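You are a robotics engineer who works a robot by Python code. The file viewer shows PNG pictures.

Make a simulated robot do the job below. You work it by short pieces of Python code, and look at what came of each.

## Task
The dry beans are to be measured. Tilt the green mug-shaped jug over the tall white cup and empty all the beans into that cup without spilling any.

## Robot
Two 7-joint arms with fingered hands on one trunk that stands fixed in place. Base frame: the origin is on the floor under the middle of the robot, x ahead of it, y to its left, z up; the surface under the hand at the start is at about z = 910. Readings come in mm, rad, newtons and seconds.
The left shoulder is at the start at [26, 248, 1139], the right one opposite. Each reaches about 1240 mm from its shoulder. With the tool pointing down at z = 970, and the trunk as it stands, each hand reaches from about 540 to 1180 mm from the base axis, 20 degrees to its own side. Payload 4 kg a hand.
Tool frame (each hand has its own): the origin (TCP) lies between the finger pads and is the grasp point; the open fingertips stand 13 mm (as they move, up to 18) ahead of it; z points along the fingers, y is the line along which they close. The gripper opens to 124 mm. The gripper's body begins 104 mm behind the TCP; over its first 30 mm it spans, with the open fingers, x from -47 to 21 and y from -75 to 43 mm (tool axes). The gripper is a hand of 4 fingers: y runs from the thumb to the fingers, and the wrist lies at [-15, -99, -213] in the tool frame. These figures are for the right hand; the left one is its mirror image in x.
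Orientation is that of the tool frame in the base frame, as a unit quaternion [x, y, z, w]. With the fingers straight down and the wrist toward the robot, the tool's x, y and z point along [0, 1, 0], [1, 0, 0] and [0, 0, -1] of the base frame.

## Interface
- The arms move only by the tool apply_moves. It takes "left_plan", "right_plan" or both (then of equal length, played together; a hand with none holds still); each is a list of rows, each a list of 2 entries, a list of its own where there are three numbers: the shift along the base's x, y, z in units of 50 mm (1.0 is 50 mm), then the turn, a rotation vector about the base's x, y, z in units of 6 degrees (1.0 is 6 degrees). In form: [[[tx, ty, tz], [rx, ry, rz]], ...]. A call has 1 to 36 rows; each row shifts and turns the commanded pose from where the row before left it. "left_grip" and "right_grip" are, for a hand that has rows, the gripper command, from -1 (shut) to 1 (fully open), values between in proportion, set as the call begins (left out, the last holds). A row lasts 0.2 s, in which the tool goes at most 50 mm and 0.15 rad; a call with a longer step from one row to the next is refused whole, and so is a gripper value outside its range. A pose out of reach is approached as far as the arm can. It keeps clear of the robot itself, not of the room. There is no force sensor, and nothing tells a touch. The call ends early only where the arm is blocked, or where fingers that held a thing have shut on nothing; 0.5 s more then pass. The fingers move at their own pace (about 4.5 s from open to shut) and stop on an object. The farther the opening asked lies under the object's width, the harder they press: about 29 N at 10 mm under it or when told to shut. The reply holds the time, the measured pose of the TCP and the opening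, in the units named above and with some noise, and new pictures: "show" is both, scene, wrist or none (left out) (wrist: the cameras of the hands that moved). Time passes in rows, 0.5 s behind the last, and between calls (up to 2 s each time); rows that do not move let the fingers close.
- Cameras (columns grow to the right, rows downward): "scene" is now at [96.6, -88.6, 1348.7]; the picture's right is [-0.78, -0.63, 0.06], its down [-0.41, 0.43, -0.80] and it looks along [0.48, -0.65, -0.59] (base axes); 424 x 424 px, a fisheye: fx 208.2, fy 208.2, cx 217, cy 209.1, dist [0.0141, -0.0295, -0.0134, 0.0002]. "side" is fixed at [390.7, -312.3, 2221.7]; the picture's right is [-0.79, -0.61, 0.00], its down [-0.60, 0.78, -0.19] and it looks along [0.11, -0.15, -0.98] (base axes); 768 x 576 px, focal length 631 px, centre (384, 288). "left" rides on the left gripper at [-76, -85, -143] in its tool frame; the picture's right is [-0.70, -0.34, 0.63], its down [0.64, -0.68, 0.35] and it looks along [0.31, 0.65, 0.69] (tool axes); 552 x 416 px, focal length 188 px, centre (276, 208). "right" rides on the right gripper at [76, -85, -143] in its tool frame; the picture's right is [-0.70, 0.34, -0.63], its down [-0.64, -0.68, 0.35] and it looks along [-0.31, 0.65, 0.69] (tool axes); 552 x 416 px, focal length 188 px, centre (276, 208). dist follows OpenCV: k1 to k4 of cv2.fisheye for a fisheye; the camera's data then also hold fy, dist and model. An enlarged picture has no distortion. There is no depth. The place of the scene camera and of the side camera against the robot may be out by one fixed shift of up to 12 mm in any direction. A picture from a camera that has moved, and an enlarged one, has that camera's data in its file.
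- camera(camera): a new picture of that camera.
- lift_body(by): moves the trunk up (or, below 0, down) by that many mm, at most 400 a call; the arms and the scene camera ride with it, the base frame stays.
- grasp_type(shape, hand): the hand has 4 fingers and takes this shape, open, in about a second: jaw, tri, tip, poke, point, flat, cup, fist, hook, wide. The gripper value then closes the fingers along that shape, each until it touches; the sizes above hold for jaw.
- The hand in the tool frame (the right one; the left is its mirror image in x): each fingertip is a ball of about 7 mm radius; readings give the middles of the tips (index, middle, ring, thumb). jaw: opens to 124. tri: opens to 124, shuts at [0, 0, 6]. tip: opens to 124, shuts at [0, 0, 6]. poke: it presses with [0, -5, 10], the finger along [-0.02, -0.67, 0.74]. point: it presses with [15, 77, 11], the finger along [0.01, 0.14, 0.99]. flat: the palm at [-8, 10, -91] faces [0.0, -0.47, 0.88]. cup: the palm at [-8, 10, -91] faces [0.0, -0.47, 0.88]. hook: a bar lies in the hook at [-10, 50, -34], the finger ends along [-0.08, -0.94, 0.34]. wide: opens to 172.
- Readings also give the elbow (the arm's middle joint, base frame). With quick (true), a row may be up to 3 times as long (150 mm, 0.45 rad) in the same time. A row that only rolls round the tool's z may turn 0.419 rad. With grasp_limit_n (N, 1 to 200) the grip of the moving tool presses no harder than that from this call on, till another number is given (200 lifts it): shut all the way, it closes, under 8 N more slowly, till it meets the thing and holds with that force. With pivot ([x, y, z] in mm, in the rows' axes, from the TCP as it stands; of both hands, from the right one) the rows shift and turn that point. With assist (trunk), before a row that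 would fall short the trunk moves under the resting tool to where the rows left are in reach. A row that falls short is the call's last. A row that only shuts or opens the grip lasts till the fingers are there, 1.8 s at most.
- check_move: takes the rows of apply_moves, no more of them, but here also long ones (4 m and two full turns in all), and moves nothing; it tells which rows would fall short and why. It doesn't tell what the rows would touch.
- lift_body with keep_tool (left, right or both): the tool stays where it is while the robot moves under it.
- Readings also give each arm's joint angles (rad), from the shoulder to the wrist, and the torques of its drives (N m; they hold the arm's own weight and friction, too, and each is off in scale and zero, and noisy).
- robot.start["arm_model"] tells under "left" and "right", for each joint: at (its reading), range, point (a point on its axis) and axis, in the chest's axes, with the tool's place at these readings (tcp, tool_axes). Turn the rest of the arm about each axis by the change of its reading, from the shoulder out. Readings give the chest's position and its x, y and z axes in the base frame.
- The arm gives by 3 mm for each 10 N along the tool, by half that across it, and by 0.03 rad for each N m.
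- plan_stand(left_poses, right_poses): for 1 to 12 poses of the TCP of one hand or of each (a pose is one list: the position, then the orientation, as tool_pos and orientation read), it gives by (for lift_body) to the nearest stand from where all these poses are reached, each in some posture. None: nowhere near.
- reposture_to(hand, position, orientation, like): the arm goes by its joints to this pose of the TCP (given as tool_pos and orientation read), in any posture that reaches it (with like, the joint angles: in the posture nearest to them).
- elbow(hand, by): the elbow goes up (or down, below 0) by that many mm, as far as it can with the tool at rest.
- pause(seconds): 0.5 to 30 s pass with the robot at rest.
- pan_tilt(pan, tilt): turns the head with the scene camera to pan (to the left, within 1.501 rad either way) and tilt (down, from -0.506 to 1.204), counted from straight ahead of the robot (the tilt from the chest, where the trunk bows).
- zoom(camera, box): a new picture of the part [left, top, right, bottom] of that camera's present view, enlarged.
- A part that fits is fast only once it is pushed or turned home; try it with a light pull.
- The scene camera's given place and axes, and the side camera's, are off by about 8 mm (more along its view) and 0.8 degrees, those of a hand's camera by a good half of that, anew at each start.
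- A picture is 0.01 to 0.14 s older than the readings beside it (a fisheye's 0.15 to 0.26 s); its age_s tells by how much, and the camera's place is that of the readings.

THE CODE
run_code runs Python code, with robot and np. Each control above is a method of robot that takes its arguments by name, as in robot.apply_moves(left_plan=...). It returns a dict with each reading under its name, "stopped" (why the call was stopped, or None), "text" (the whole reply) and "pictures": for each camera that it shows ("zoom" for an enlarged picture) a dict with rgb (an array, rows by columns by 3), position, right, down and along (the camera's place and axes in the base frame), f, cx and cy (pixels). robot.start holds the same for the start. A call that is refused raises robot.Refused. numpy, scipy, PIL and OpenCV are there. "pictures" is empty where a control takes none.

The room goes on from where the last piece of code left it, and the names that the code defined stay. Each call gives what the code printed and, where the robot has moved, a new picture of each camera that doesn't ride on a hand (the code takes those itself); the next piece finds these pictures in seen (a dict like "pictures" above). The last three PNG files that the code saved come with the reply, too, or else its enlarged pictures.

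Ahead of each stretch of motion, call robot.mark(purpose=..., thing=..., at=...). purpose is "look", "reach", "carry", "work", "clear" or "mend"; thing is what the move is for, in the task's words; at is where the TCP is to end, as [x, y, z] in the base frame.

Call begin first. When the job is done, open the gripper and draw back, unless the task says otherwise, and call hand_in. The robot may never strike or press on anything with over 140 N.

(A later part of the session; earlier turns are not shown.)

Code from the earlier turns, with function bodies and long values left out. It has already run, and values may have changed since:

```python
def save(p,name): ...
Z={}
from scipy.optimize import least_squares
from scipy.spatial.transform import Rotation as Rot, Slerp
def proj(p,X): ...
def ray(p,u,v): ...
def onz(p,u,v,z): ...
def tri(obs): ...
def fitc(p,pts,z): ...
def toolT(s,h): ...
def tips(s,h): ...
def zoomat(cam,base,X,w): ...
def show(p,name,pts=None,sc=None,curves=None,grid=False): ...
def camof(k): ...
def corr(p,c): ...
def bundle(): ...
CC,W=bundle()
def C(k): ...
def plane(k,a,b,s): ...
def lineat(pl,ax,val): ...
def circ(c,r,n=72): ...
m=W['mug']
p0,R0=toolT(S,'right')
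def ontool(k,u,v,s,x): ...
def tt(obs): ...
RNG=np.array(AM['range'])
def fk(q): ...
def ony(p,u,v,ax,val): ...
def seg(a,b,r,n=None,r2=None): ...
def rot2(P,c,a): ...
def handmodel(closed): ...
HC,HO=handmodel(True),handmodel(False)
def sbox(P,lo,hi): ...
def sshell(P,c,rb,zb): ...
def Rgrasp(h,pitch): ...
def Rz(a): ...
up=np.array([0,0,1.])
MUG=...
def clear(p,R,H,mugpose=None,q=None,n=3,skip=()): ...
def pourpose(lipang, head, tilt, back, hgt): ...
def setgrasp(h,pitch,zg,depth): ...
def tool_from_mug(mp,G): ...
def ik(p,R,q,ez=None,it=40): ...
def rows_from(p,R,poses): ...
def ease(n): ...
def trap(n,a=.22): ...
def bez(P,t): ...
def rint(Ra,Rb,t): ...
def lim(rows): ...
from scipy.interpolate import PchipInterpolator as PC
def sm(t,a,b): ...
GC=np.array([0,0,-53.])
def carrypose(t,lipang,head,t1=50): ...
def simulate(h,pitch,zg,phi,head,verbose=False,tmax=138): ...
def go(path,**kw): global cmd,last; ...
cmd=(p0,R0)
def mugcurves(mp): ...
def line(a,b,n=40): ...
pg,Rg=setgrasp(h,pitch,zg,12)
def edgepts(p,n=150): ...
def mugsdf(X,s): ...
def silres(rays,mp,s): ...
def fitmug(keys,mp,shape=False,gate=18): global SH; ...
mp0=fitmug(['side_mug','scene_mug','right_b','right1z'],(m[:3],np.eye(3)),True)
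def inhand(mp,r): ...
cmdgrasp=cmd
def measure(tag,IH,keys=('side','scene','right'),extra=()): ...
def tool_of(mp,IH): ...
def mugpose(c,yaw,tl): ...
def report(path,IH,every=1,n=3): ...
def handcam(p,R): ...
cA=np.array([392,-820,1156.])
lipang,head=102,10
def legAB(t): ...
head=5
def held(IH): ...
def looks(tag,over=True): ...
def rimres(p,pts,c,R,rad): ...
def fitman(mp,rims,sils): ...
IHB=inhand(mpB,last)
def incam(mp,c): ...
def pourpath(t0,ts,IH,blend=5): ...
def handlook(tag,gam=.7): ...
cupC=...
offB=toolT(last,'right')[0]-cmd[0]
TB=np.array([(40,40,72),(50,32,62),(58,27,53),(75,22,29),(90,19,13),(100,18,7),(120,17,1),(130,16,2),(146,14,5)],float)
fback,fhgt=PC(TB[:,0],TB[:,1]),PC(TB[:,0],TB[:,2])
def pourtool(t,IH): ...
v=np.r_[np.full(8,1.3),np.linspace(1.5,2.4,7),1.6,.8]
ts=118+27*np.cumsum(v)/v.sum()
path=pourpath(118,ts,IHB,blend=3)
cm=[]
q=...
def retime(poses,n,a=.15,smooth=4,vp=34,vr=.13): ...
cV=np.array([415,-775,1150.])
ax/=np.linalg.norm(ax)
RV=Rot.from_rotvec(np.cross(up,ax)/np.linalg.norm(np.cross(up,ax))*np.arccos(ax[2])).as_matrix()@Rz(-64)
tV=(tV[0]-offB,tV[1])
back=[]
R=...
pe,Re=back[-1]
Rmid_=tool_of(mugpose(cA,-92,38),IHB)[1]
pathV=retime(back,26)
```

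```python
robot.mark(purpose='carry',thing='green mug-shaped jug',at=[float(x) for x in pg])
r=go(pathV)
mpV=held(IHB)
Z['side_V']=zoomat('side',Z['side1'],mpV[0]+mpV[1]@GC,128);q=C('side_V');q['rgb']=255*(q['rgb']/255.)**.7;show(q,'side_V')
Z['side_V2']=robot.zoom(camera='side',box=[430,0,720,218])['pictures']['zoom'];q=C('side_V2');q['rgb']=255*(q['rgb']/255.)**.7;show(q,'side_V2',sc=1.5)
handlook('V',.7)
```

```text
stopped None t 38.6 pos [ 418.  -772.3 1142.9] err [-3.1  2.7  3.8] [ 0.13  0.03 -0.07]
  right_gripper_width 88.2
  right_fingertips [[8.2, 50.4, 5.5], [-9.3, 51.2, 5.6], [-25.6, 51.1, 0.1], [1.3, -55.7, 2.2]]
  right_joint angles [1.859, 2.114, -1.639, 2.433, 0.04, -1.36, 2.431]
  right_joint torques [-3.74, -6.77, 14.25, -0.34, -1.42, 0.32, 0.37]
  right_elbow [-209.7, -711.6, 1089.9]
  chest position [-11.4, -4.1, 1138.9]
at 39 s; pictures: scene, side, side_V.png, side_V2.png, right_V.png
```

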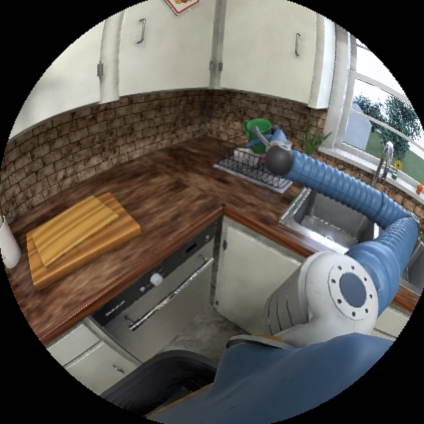

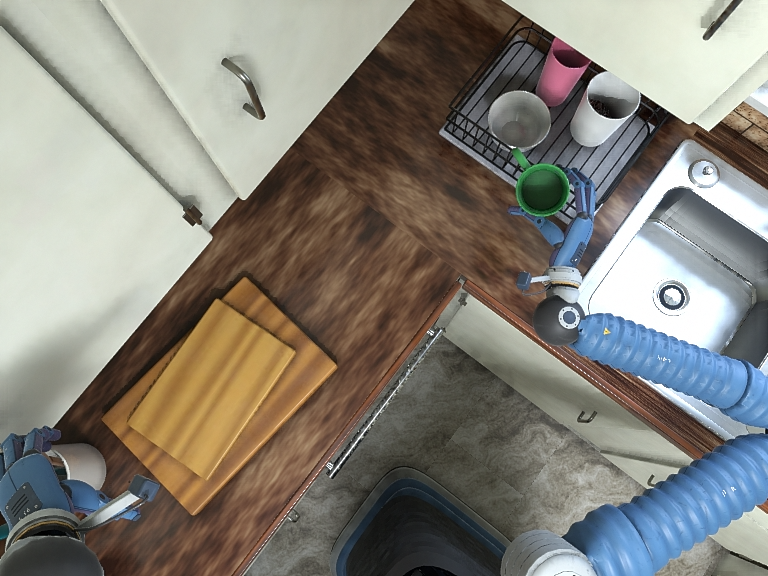

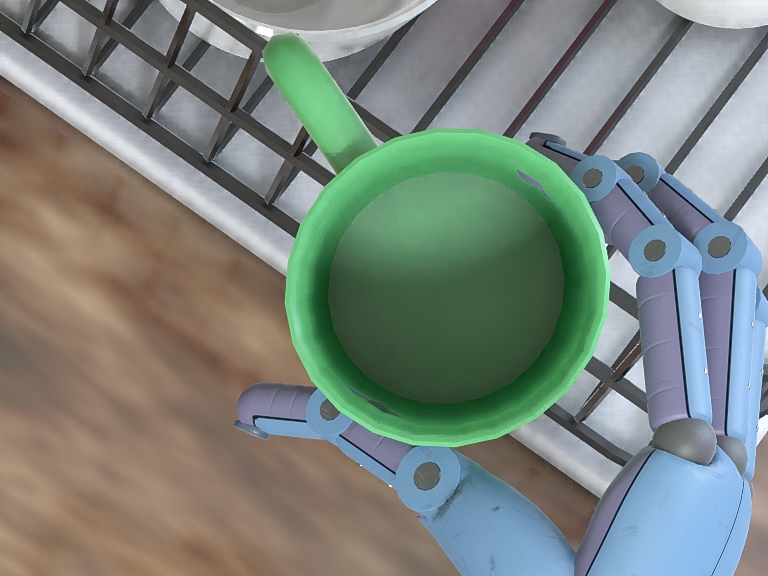

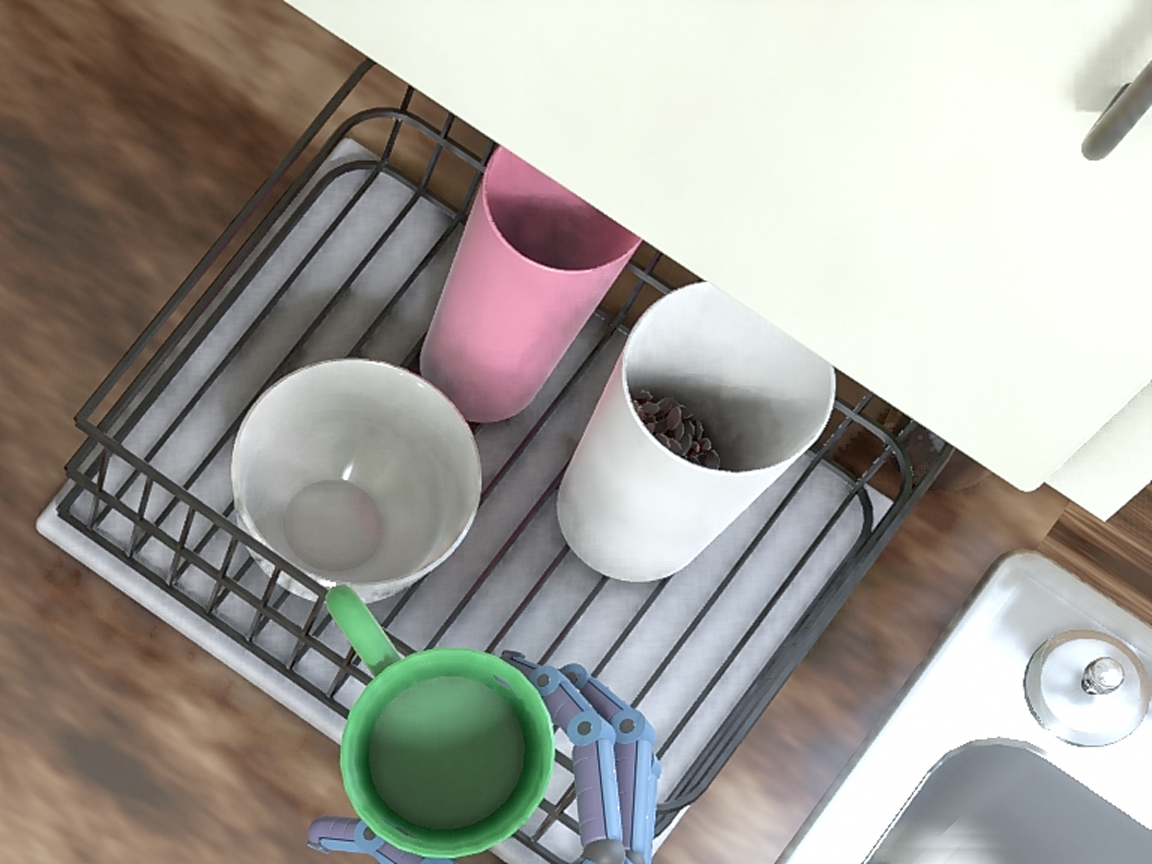

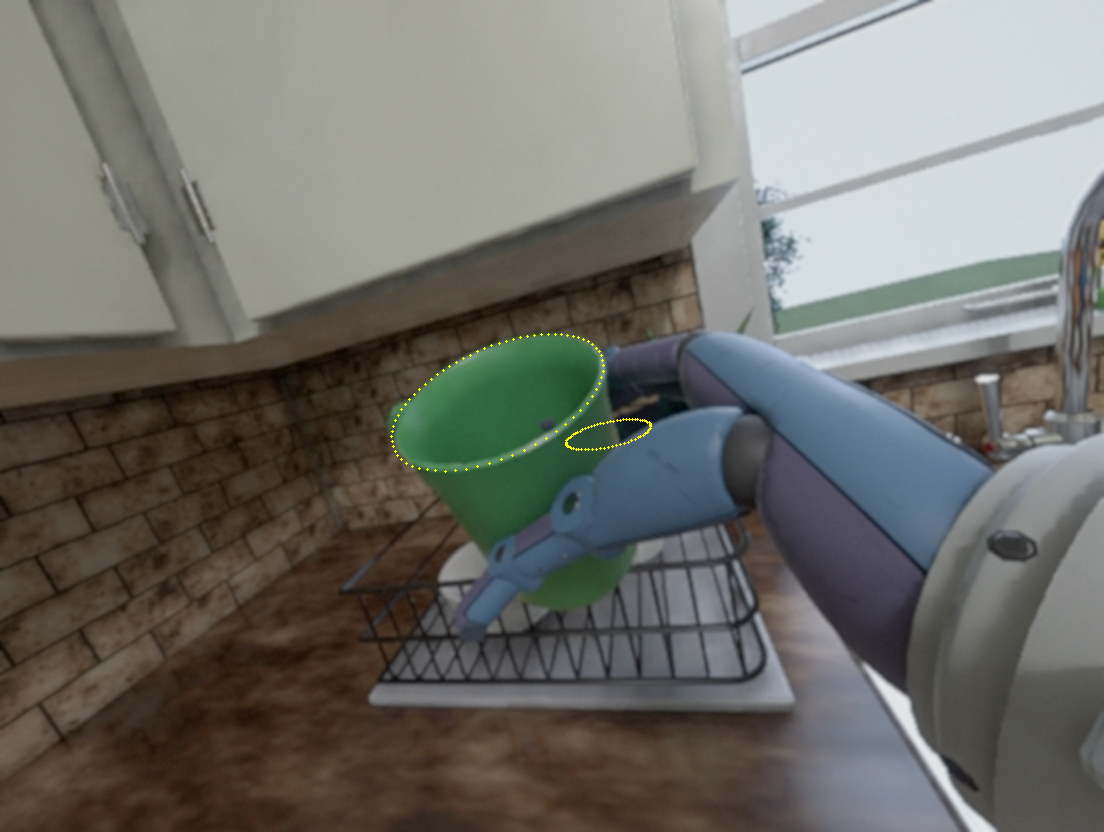

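```python
pt,Rt=tool_of((mp0[0]+[0,0,1.0],Rz(-1.3)),IHB);pt=pt-np.array([-1,1.9,2.6]);print(pt,cmdgrasp[0])
poses=[(bez([cmd[0],cmd[0]+[95,110,-5],pt+[0,0,135],pt],t),rint(cmd[1],Rt,np.sin(min(1,t/.9)*np.pi/2)**1.3)) for t in np.linspace(0,1,80)]
pathH=retime(poses,19,a=.3);print(lim(rows_from(*cmd,pathH)))
report(pathH,IHB,every=2,n=2)
q=np.array(last['right_joint angles']);ok=True
for p,R in pathH:
    q=ik(p,R,q);ok&=fk(q)[2][3][2]>1040 and np.minimum(q-RNG[:,0],RNG[:,1]-q).min()>.04 and q[5]<-.25
print(ok)
if ok:
    robot.mark(purpose='carry',thing='green mug-shaped jug',at=[float(x) for x in pt])
    r=go(pathH)
    mpH,IHH=measure('H',IHB);print(mpH[0],mpH[1][:,2],mp0[0])
```

```text
[ 575.134 -476.4    955.946] [ 586.519 -477.867  957.242]
length in rows 12.5
(np.float64(28.526313464399124), np.float64(0.10910681733833039))
[ 424. -772. 1139.] tilt 24 [ 1.85  2.1  -1.66  2.42  0.02 -1.35  2.45] [-201. -714. 1088.] [(77, 'mug', 'rack'), (100, 'handle', 'rack')]
[ 442. -749. 1137.] tilt 22 [ 1.85  2.08 -1.65  2.43  0.07 -1.31  2.43] [-190. -720. 1090.] [(87, 'mug', 'rack'), (109, 'fingers', 'rack')]
[ 470. -707. 1132.] tilt 19 [ 1.85  2.06 -1.63  2.44  0.19 -1.19  2.39] [-179. -725. 1094.] [(113, 'upper', 'faucet'), (114, 'mug', 'rack')]
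[ 497. -660. 1122.] tilt 14 [ 1.84  2.03 -1.61  2.43  0.34 -1.03  2.33] [-169. -730. 1099.] [(107, 'upper', 'faucet'), (115, 'fore', 'faucet')]
[ 521. -613. 1108.] tilt 10 [ 1.81  2.   -1.6   2.41  0.49 -0.86  2.25] [-153. -737. 1108.] [(100, 'upper', 'faucet'), (108, 'fore', 'faucet')]
[ 542. -564. 1086.] tilt 5 [ 1.77  1.95 -1.61  2.38  0.63 -0.71  2.17] [-130. -745. 1118.] [(92, 'upper', 'faucet'), (100, 'fore', 'faucet')]
[ 560. -520. 1054.] tilt 2 [ 1.74  1.89 -1.65  2.35  0.69 -0.58  2.13] [-101. -754. 1125.] [(83, 'upper', 'faucet'), (91, 'fore', 'faucet')]
[ 571. -488. 1011.] tilt 0 [ 1.73  1.84 -1.75  2.34  0.59 -0.5   2.2 ] [ -74. -760. 1124.] [(48, 'mug', 'counterF'), (69, 'handle', 'counterF')]
[ 575. -477.  971.] tilt 0 [ 1.77  1.81 -1.88  2.33  0.4  -0.49  2.34] [ -61. -762. 1117.] [(8, 'mug', 'counterF'), (29, 'handle', 'counterF')]
[ 575. -476.  956.] tilt 0 [ 1.78  1.8  -1.93  2.33  0.33 -0.48  2.39] [ -58. -762. 1115.] [(-7, 'mug', 'counterF'), (14, 'handle', 'counterF')]
True
stopped None t 42.8 pos [ 572.7 -475.1  959.4] err [-2.4  1.3  3.5] [ 0.14  0.03 -0.  ]
  right_gripper_width 88.2
  right_fingertips [[8.2, 50.4, 5.5], [-9.3, 51.2, 5.6], [-25.6, 51.1, 0.1], [1.3, -55.7, 2.2]]
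  right_joint angles [1.785, 1.813, -1.908, 2.349, 0.363, -0.496, 2.363]
  right_joint torques [7.27, -4.85, 14.87, 1.85, -0.59, 0.42, 0.21]
  right_elbow [-61.6, -762.4, 1112.1]
  chest position [-9.1, -4.4, 1138.4]
shift [ 0.1 -0.2 -0.2] turn [-0.  -0.3  0.2] med res 0.22 [152, 166, 193]
[ 576.761 -483.184 1019.387] [-0.005 -0.002  1.   ] [ 578.034 -482.219 1017.739]
at 43 s; pictures: scene, side, side_H.png, scene_H.png, right_H.png
```

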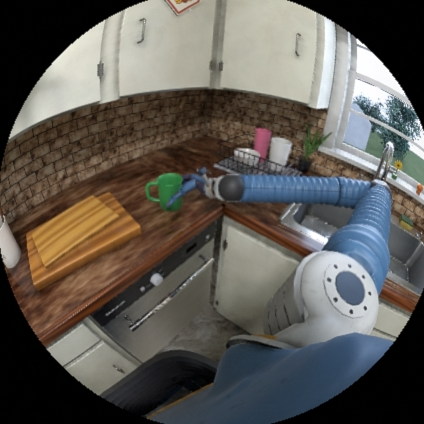

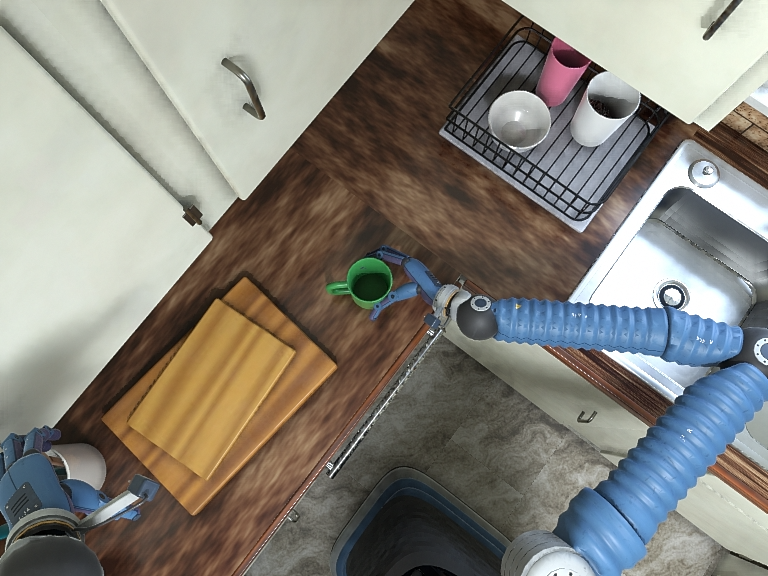

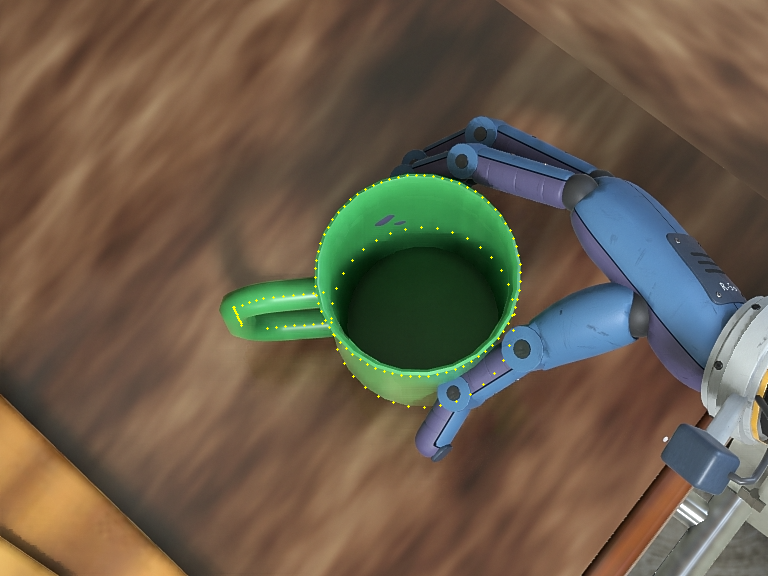

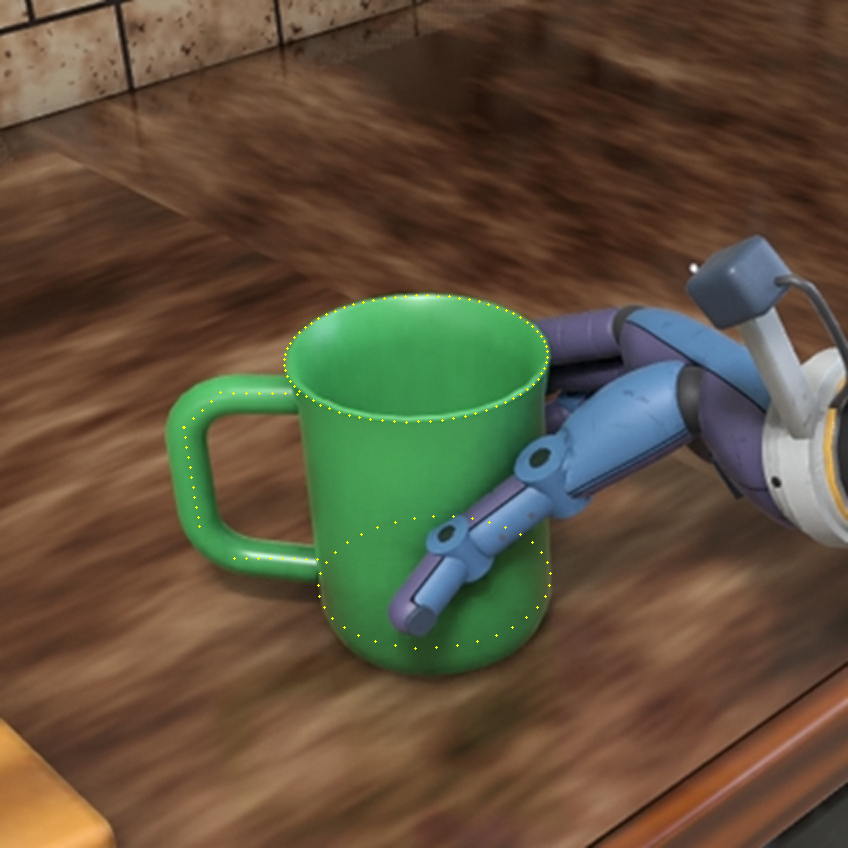

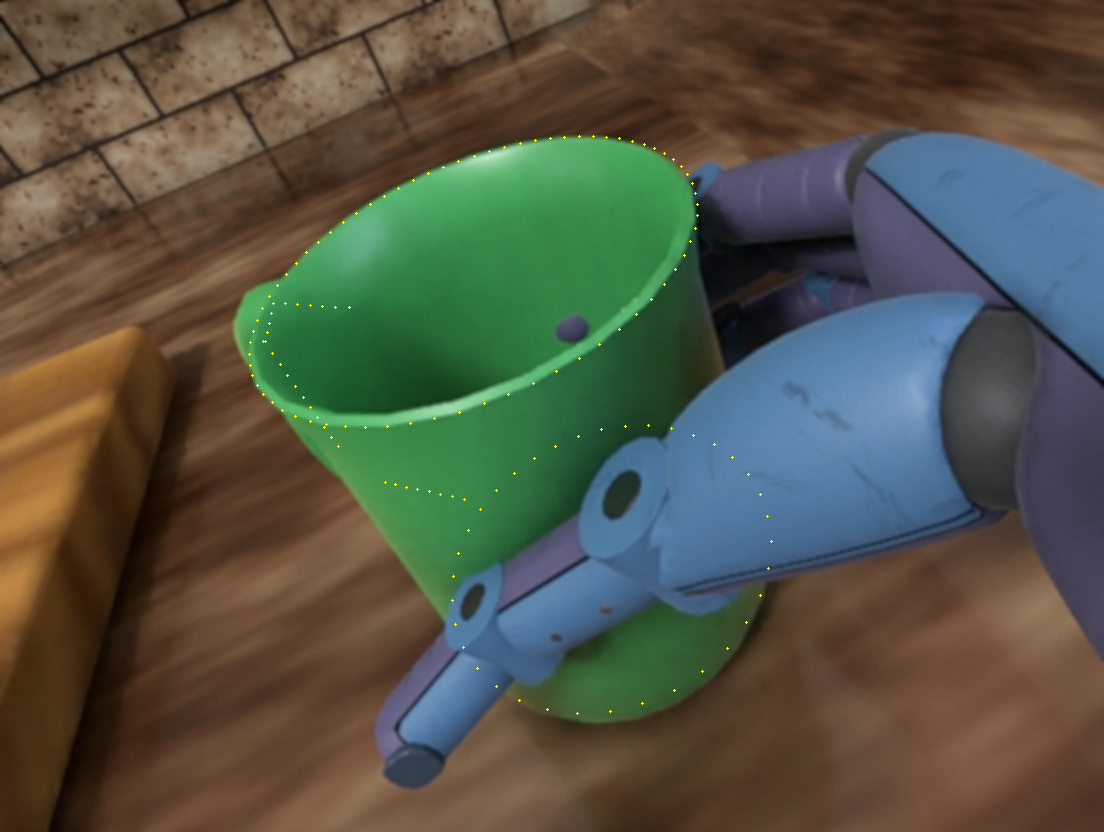

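```python
ps=cmd[0]+[0,0,-1.6];Rs=cmd[1];ah=Rs[:,2]*[1,1,0];ah/=np.linalg.norm(ah);yt=Rs[:,1]
pend=ps-ah*112+up*185+yt*8;Rend=rint(Rs,R0,.25)
ret=[(bez([ps,ps-ah*50+up*28+yt*10,ps-ah*100+up*80+yt*8,pend],t),rint(Rs,Rend,t*t)) for t in trap(10,.35)]
q=np.array(last['right_joint angles']);M=np.vstack(list(MUG.values()));o=toolT(last,'right')[0]-cmd[0];ok=True
for p,R in ret:
    q=ik(p,R,q);P=np.vstack([np.c_[v[:,:3]@R.T+p+o,v[:,3]] for v in HO.values()])
    d=(np.linalg.norm(P[:,None,:3]-(M[None,:,:3]+mpH[0]),axis=2)-P[:,3:]-M[:,3]).min();c=clear(p,R,HO,q=q,n=1)
    print(p.round(),q.round(2),fk(q)[2][3].round(),round(d,1),c);ok&=d>4 and c[0][0]>10
assert ok
robot.mark(purpose='clear',thing='green mug-shaped jug',at=[float(x) for x in pend])
r=go([(ps,Rs)]*6,right_grip=1)
if r['right_gripper_width']>115: r=go(ret)
Z['side_F']=zoomat('side',Z['side1'],m[:3]-up*50,150);Z['scene_F']=zoomat('scene',Z['scene1'],m[:3]-up*50,80)
mpF=fitmug(['side_F','scene_F'],mp0);show(C('scene_F'),'scene_F')
Z['side_F2']=robot.zoom(camera='side',box=[400,10,710,243])['pictures']['zoom'];show(C('side_F2'),'side_F2',sc=1.5)
Z['side_F3']=robot.zoom(camera='side',box=[380,110,768,401])['pictures']['zoom'];show(C('side_F3'),'side_F3',sc=1.5)
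```

```text
[ 573. -480.  957.] [ 1.78  1.81 -1.92  2.33  0.35 -0.47  2.37] [ -63. -761. 1114.] 10.7 [(22, 'fingers', 'counterF')]
[ 565. -490.  965.] [ 1.76  1.84 -1.88  2.33  0.42 -0.45  2.31] [ -77. -759. 1116.] 13.2 [(30, 'fingers', 'counterF')]
[ 555. -505.  978.] [ 1.7   1.88 -1.79  2.32  0.53 -0.42  2.2 ] [ -96. -755. 1124.] 18.3 [(44, 'fingers', 'counterF')]
[ 543. -519.  997.] [ 1.62  1.91 -1.68  2.32  0.69 -0.4   2.05] [-114. -750. 1139.] 26.9 [(63, 'fingers', 'counterF')]
[ 532. -532. 1018.] [ 1.51  1.95 -1.53  2.32  0.87 -0.38  1.89] [-130. -745. 1162.] 35.7 [(85, 'fingers', 'counterF')]
[ 521. -543. 1044.] [ 1.4   1.98 -1.38  2.31  1.08 -0.37  1.7 ] [-142. -739. 1190.] 55.2 [(98, 'upper', 'faucet')]
[ 513. -552. 1075.] [ 1.29  2.02 -1.22  2.29  1.32 -0.38  1.49] [-151. -732. 1219.] 78.9 [(105, 'upper', 'faucet')]
[ 506. -558. 1106.] [ 1.24  2.04 -1.11  2.27  1.52 -0.44  1.3 ] [-156. -727. 1236.] 105.4 [(110, 'upper', 'faucet')]
[ 503. -561. 1131.] [ 1.24  2.04 -1.04  2.25  1.62 -0.52  1.19] [-155. -727. 1237.] 126.8 [(110, 'upper', 'faucet')]
[ 503. -562. 1140.] [ 1.25  2.03 -1.02  2.24  1.65 -0.55  1.16] [-154. -727. 1236.] 134.9 [(110, 'upper', 'faucet')]
stopped None t 44.2 pos [ 573.  -474.   958.4] err [-2.1  2.4  4.1] [ 0.14  0.03 -0.  ]
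  right_gripper_width 122.2
  right_fingertips [[7.9, 68.4, 4.9], [-9.3, 70.1, 5.4], [-26.3, 69.5, 0.2], [-0.2, -68.6, 1.3]]
  right_joint angles [1.787, 1.813, -1.915, 2.347, 0.353, -0.494, 2.372]
  right_joint torques [6.59, -5.0, 14.24, 1.47, -0.61, 0.5, 0.19]
  right_elbow [-63.6, -761.1, 1112.8]
  chest position [-9.3, -4.2, 1138.4]
stopped None t 46.6 pos [ 500.3 -557.1 1143.3] err [-2.3  4.8  3.6] [ 0.14 -0.08  0.2 ]
  right_gripper_width 121.1
  right_fingertips [[7.9, 68.4, 4.9], [-9.3, 70.1, 5.4], [-25.7, 69.6, 0.2], [-0.2, -68.6, 1.3]]
  right_joint angles [1.342, 2.019, -1.052, 2.255, 1.627, -0.611, 1.18]
  right_joint torques [0.57, 9.98, 14.53, -4.36, -0.15, 1.16, 0.31]
  right_elbow [-157.6, -730.2, 1217.1]
  chest position [-9.6, -4.0, 1139.5]
shift [-1.4 -0.2 -0.1] turn [ 0.1  0.2 -0.4] med res 0.16 [151, 151]
at 47 s; pictures: scene, side, scene_F.png, side_F2.png, side_F3.png
```

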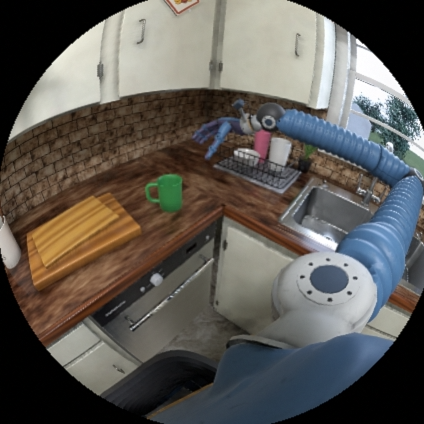

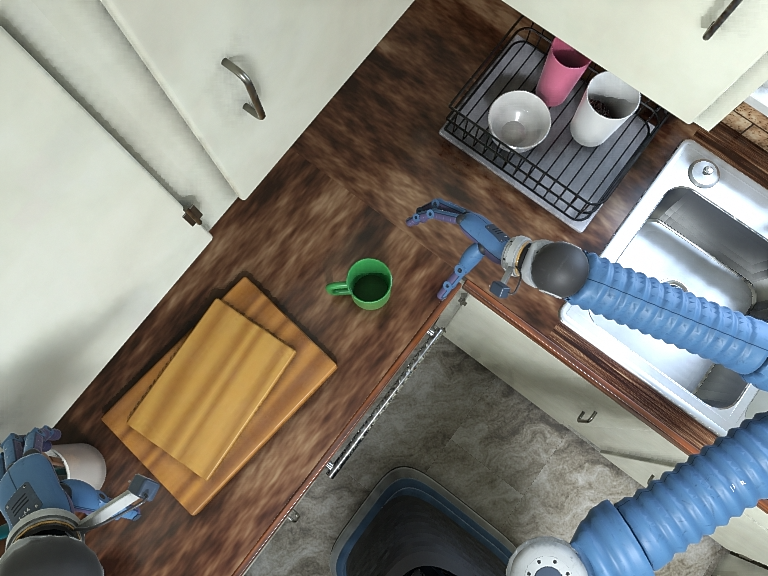

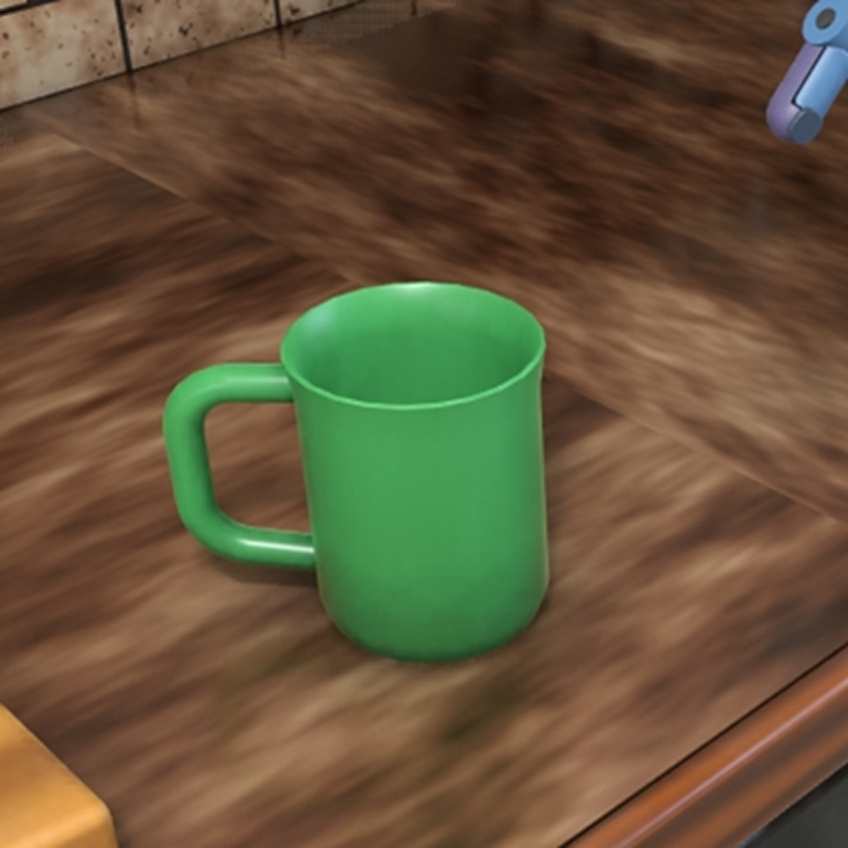

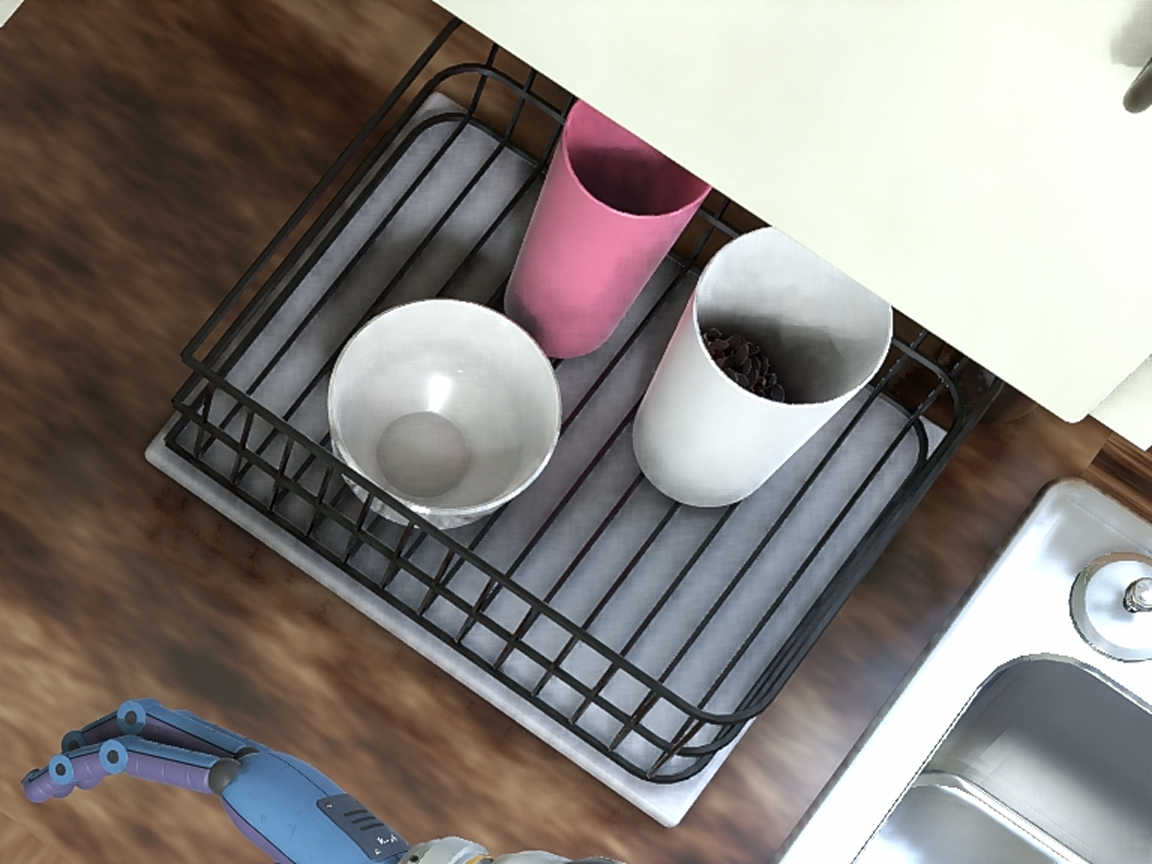

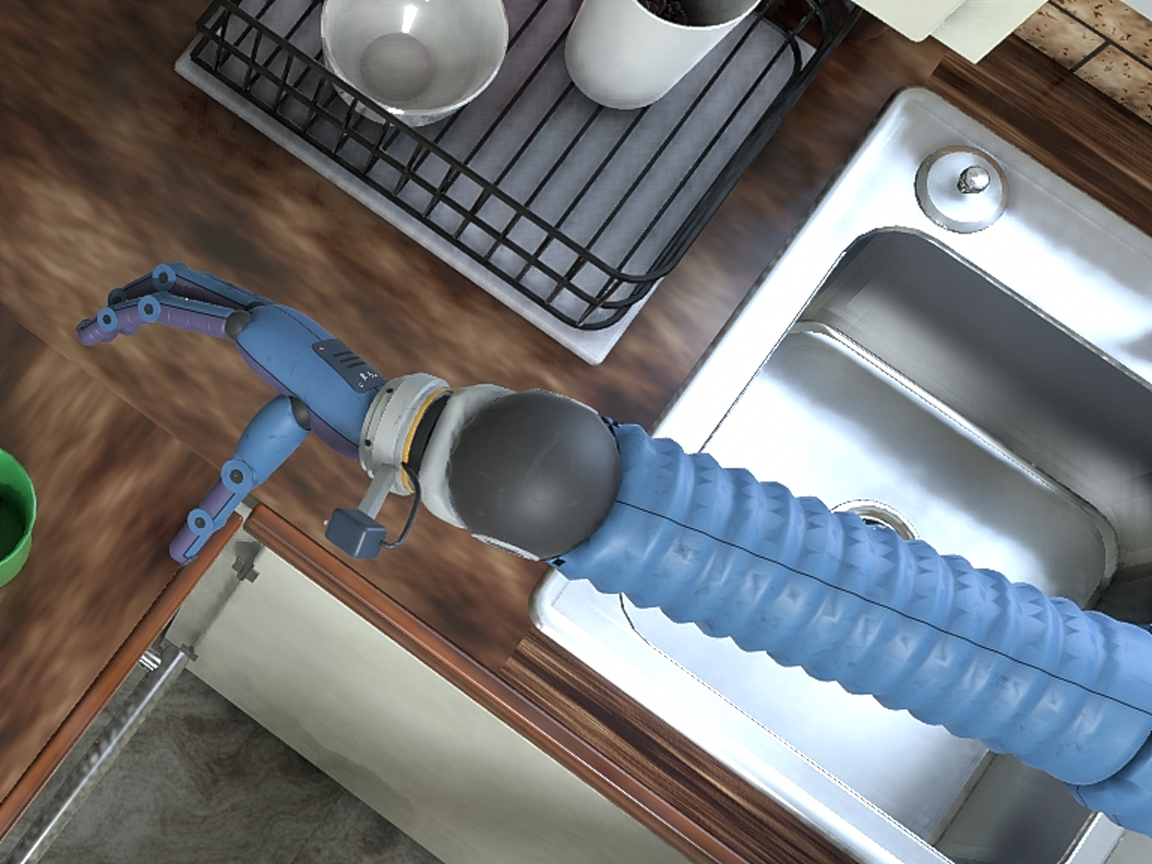

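Request:
hand_in()

```text
Handed in.
```

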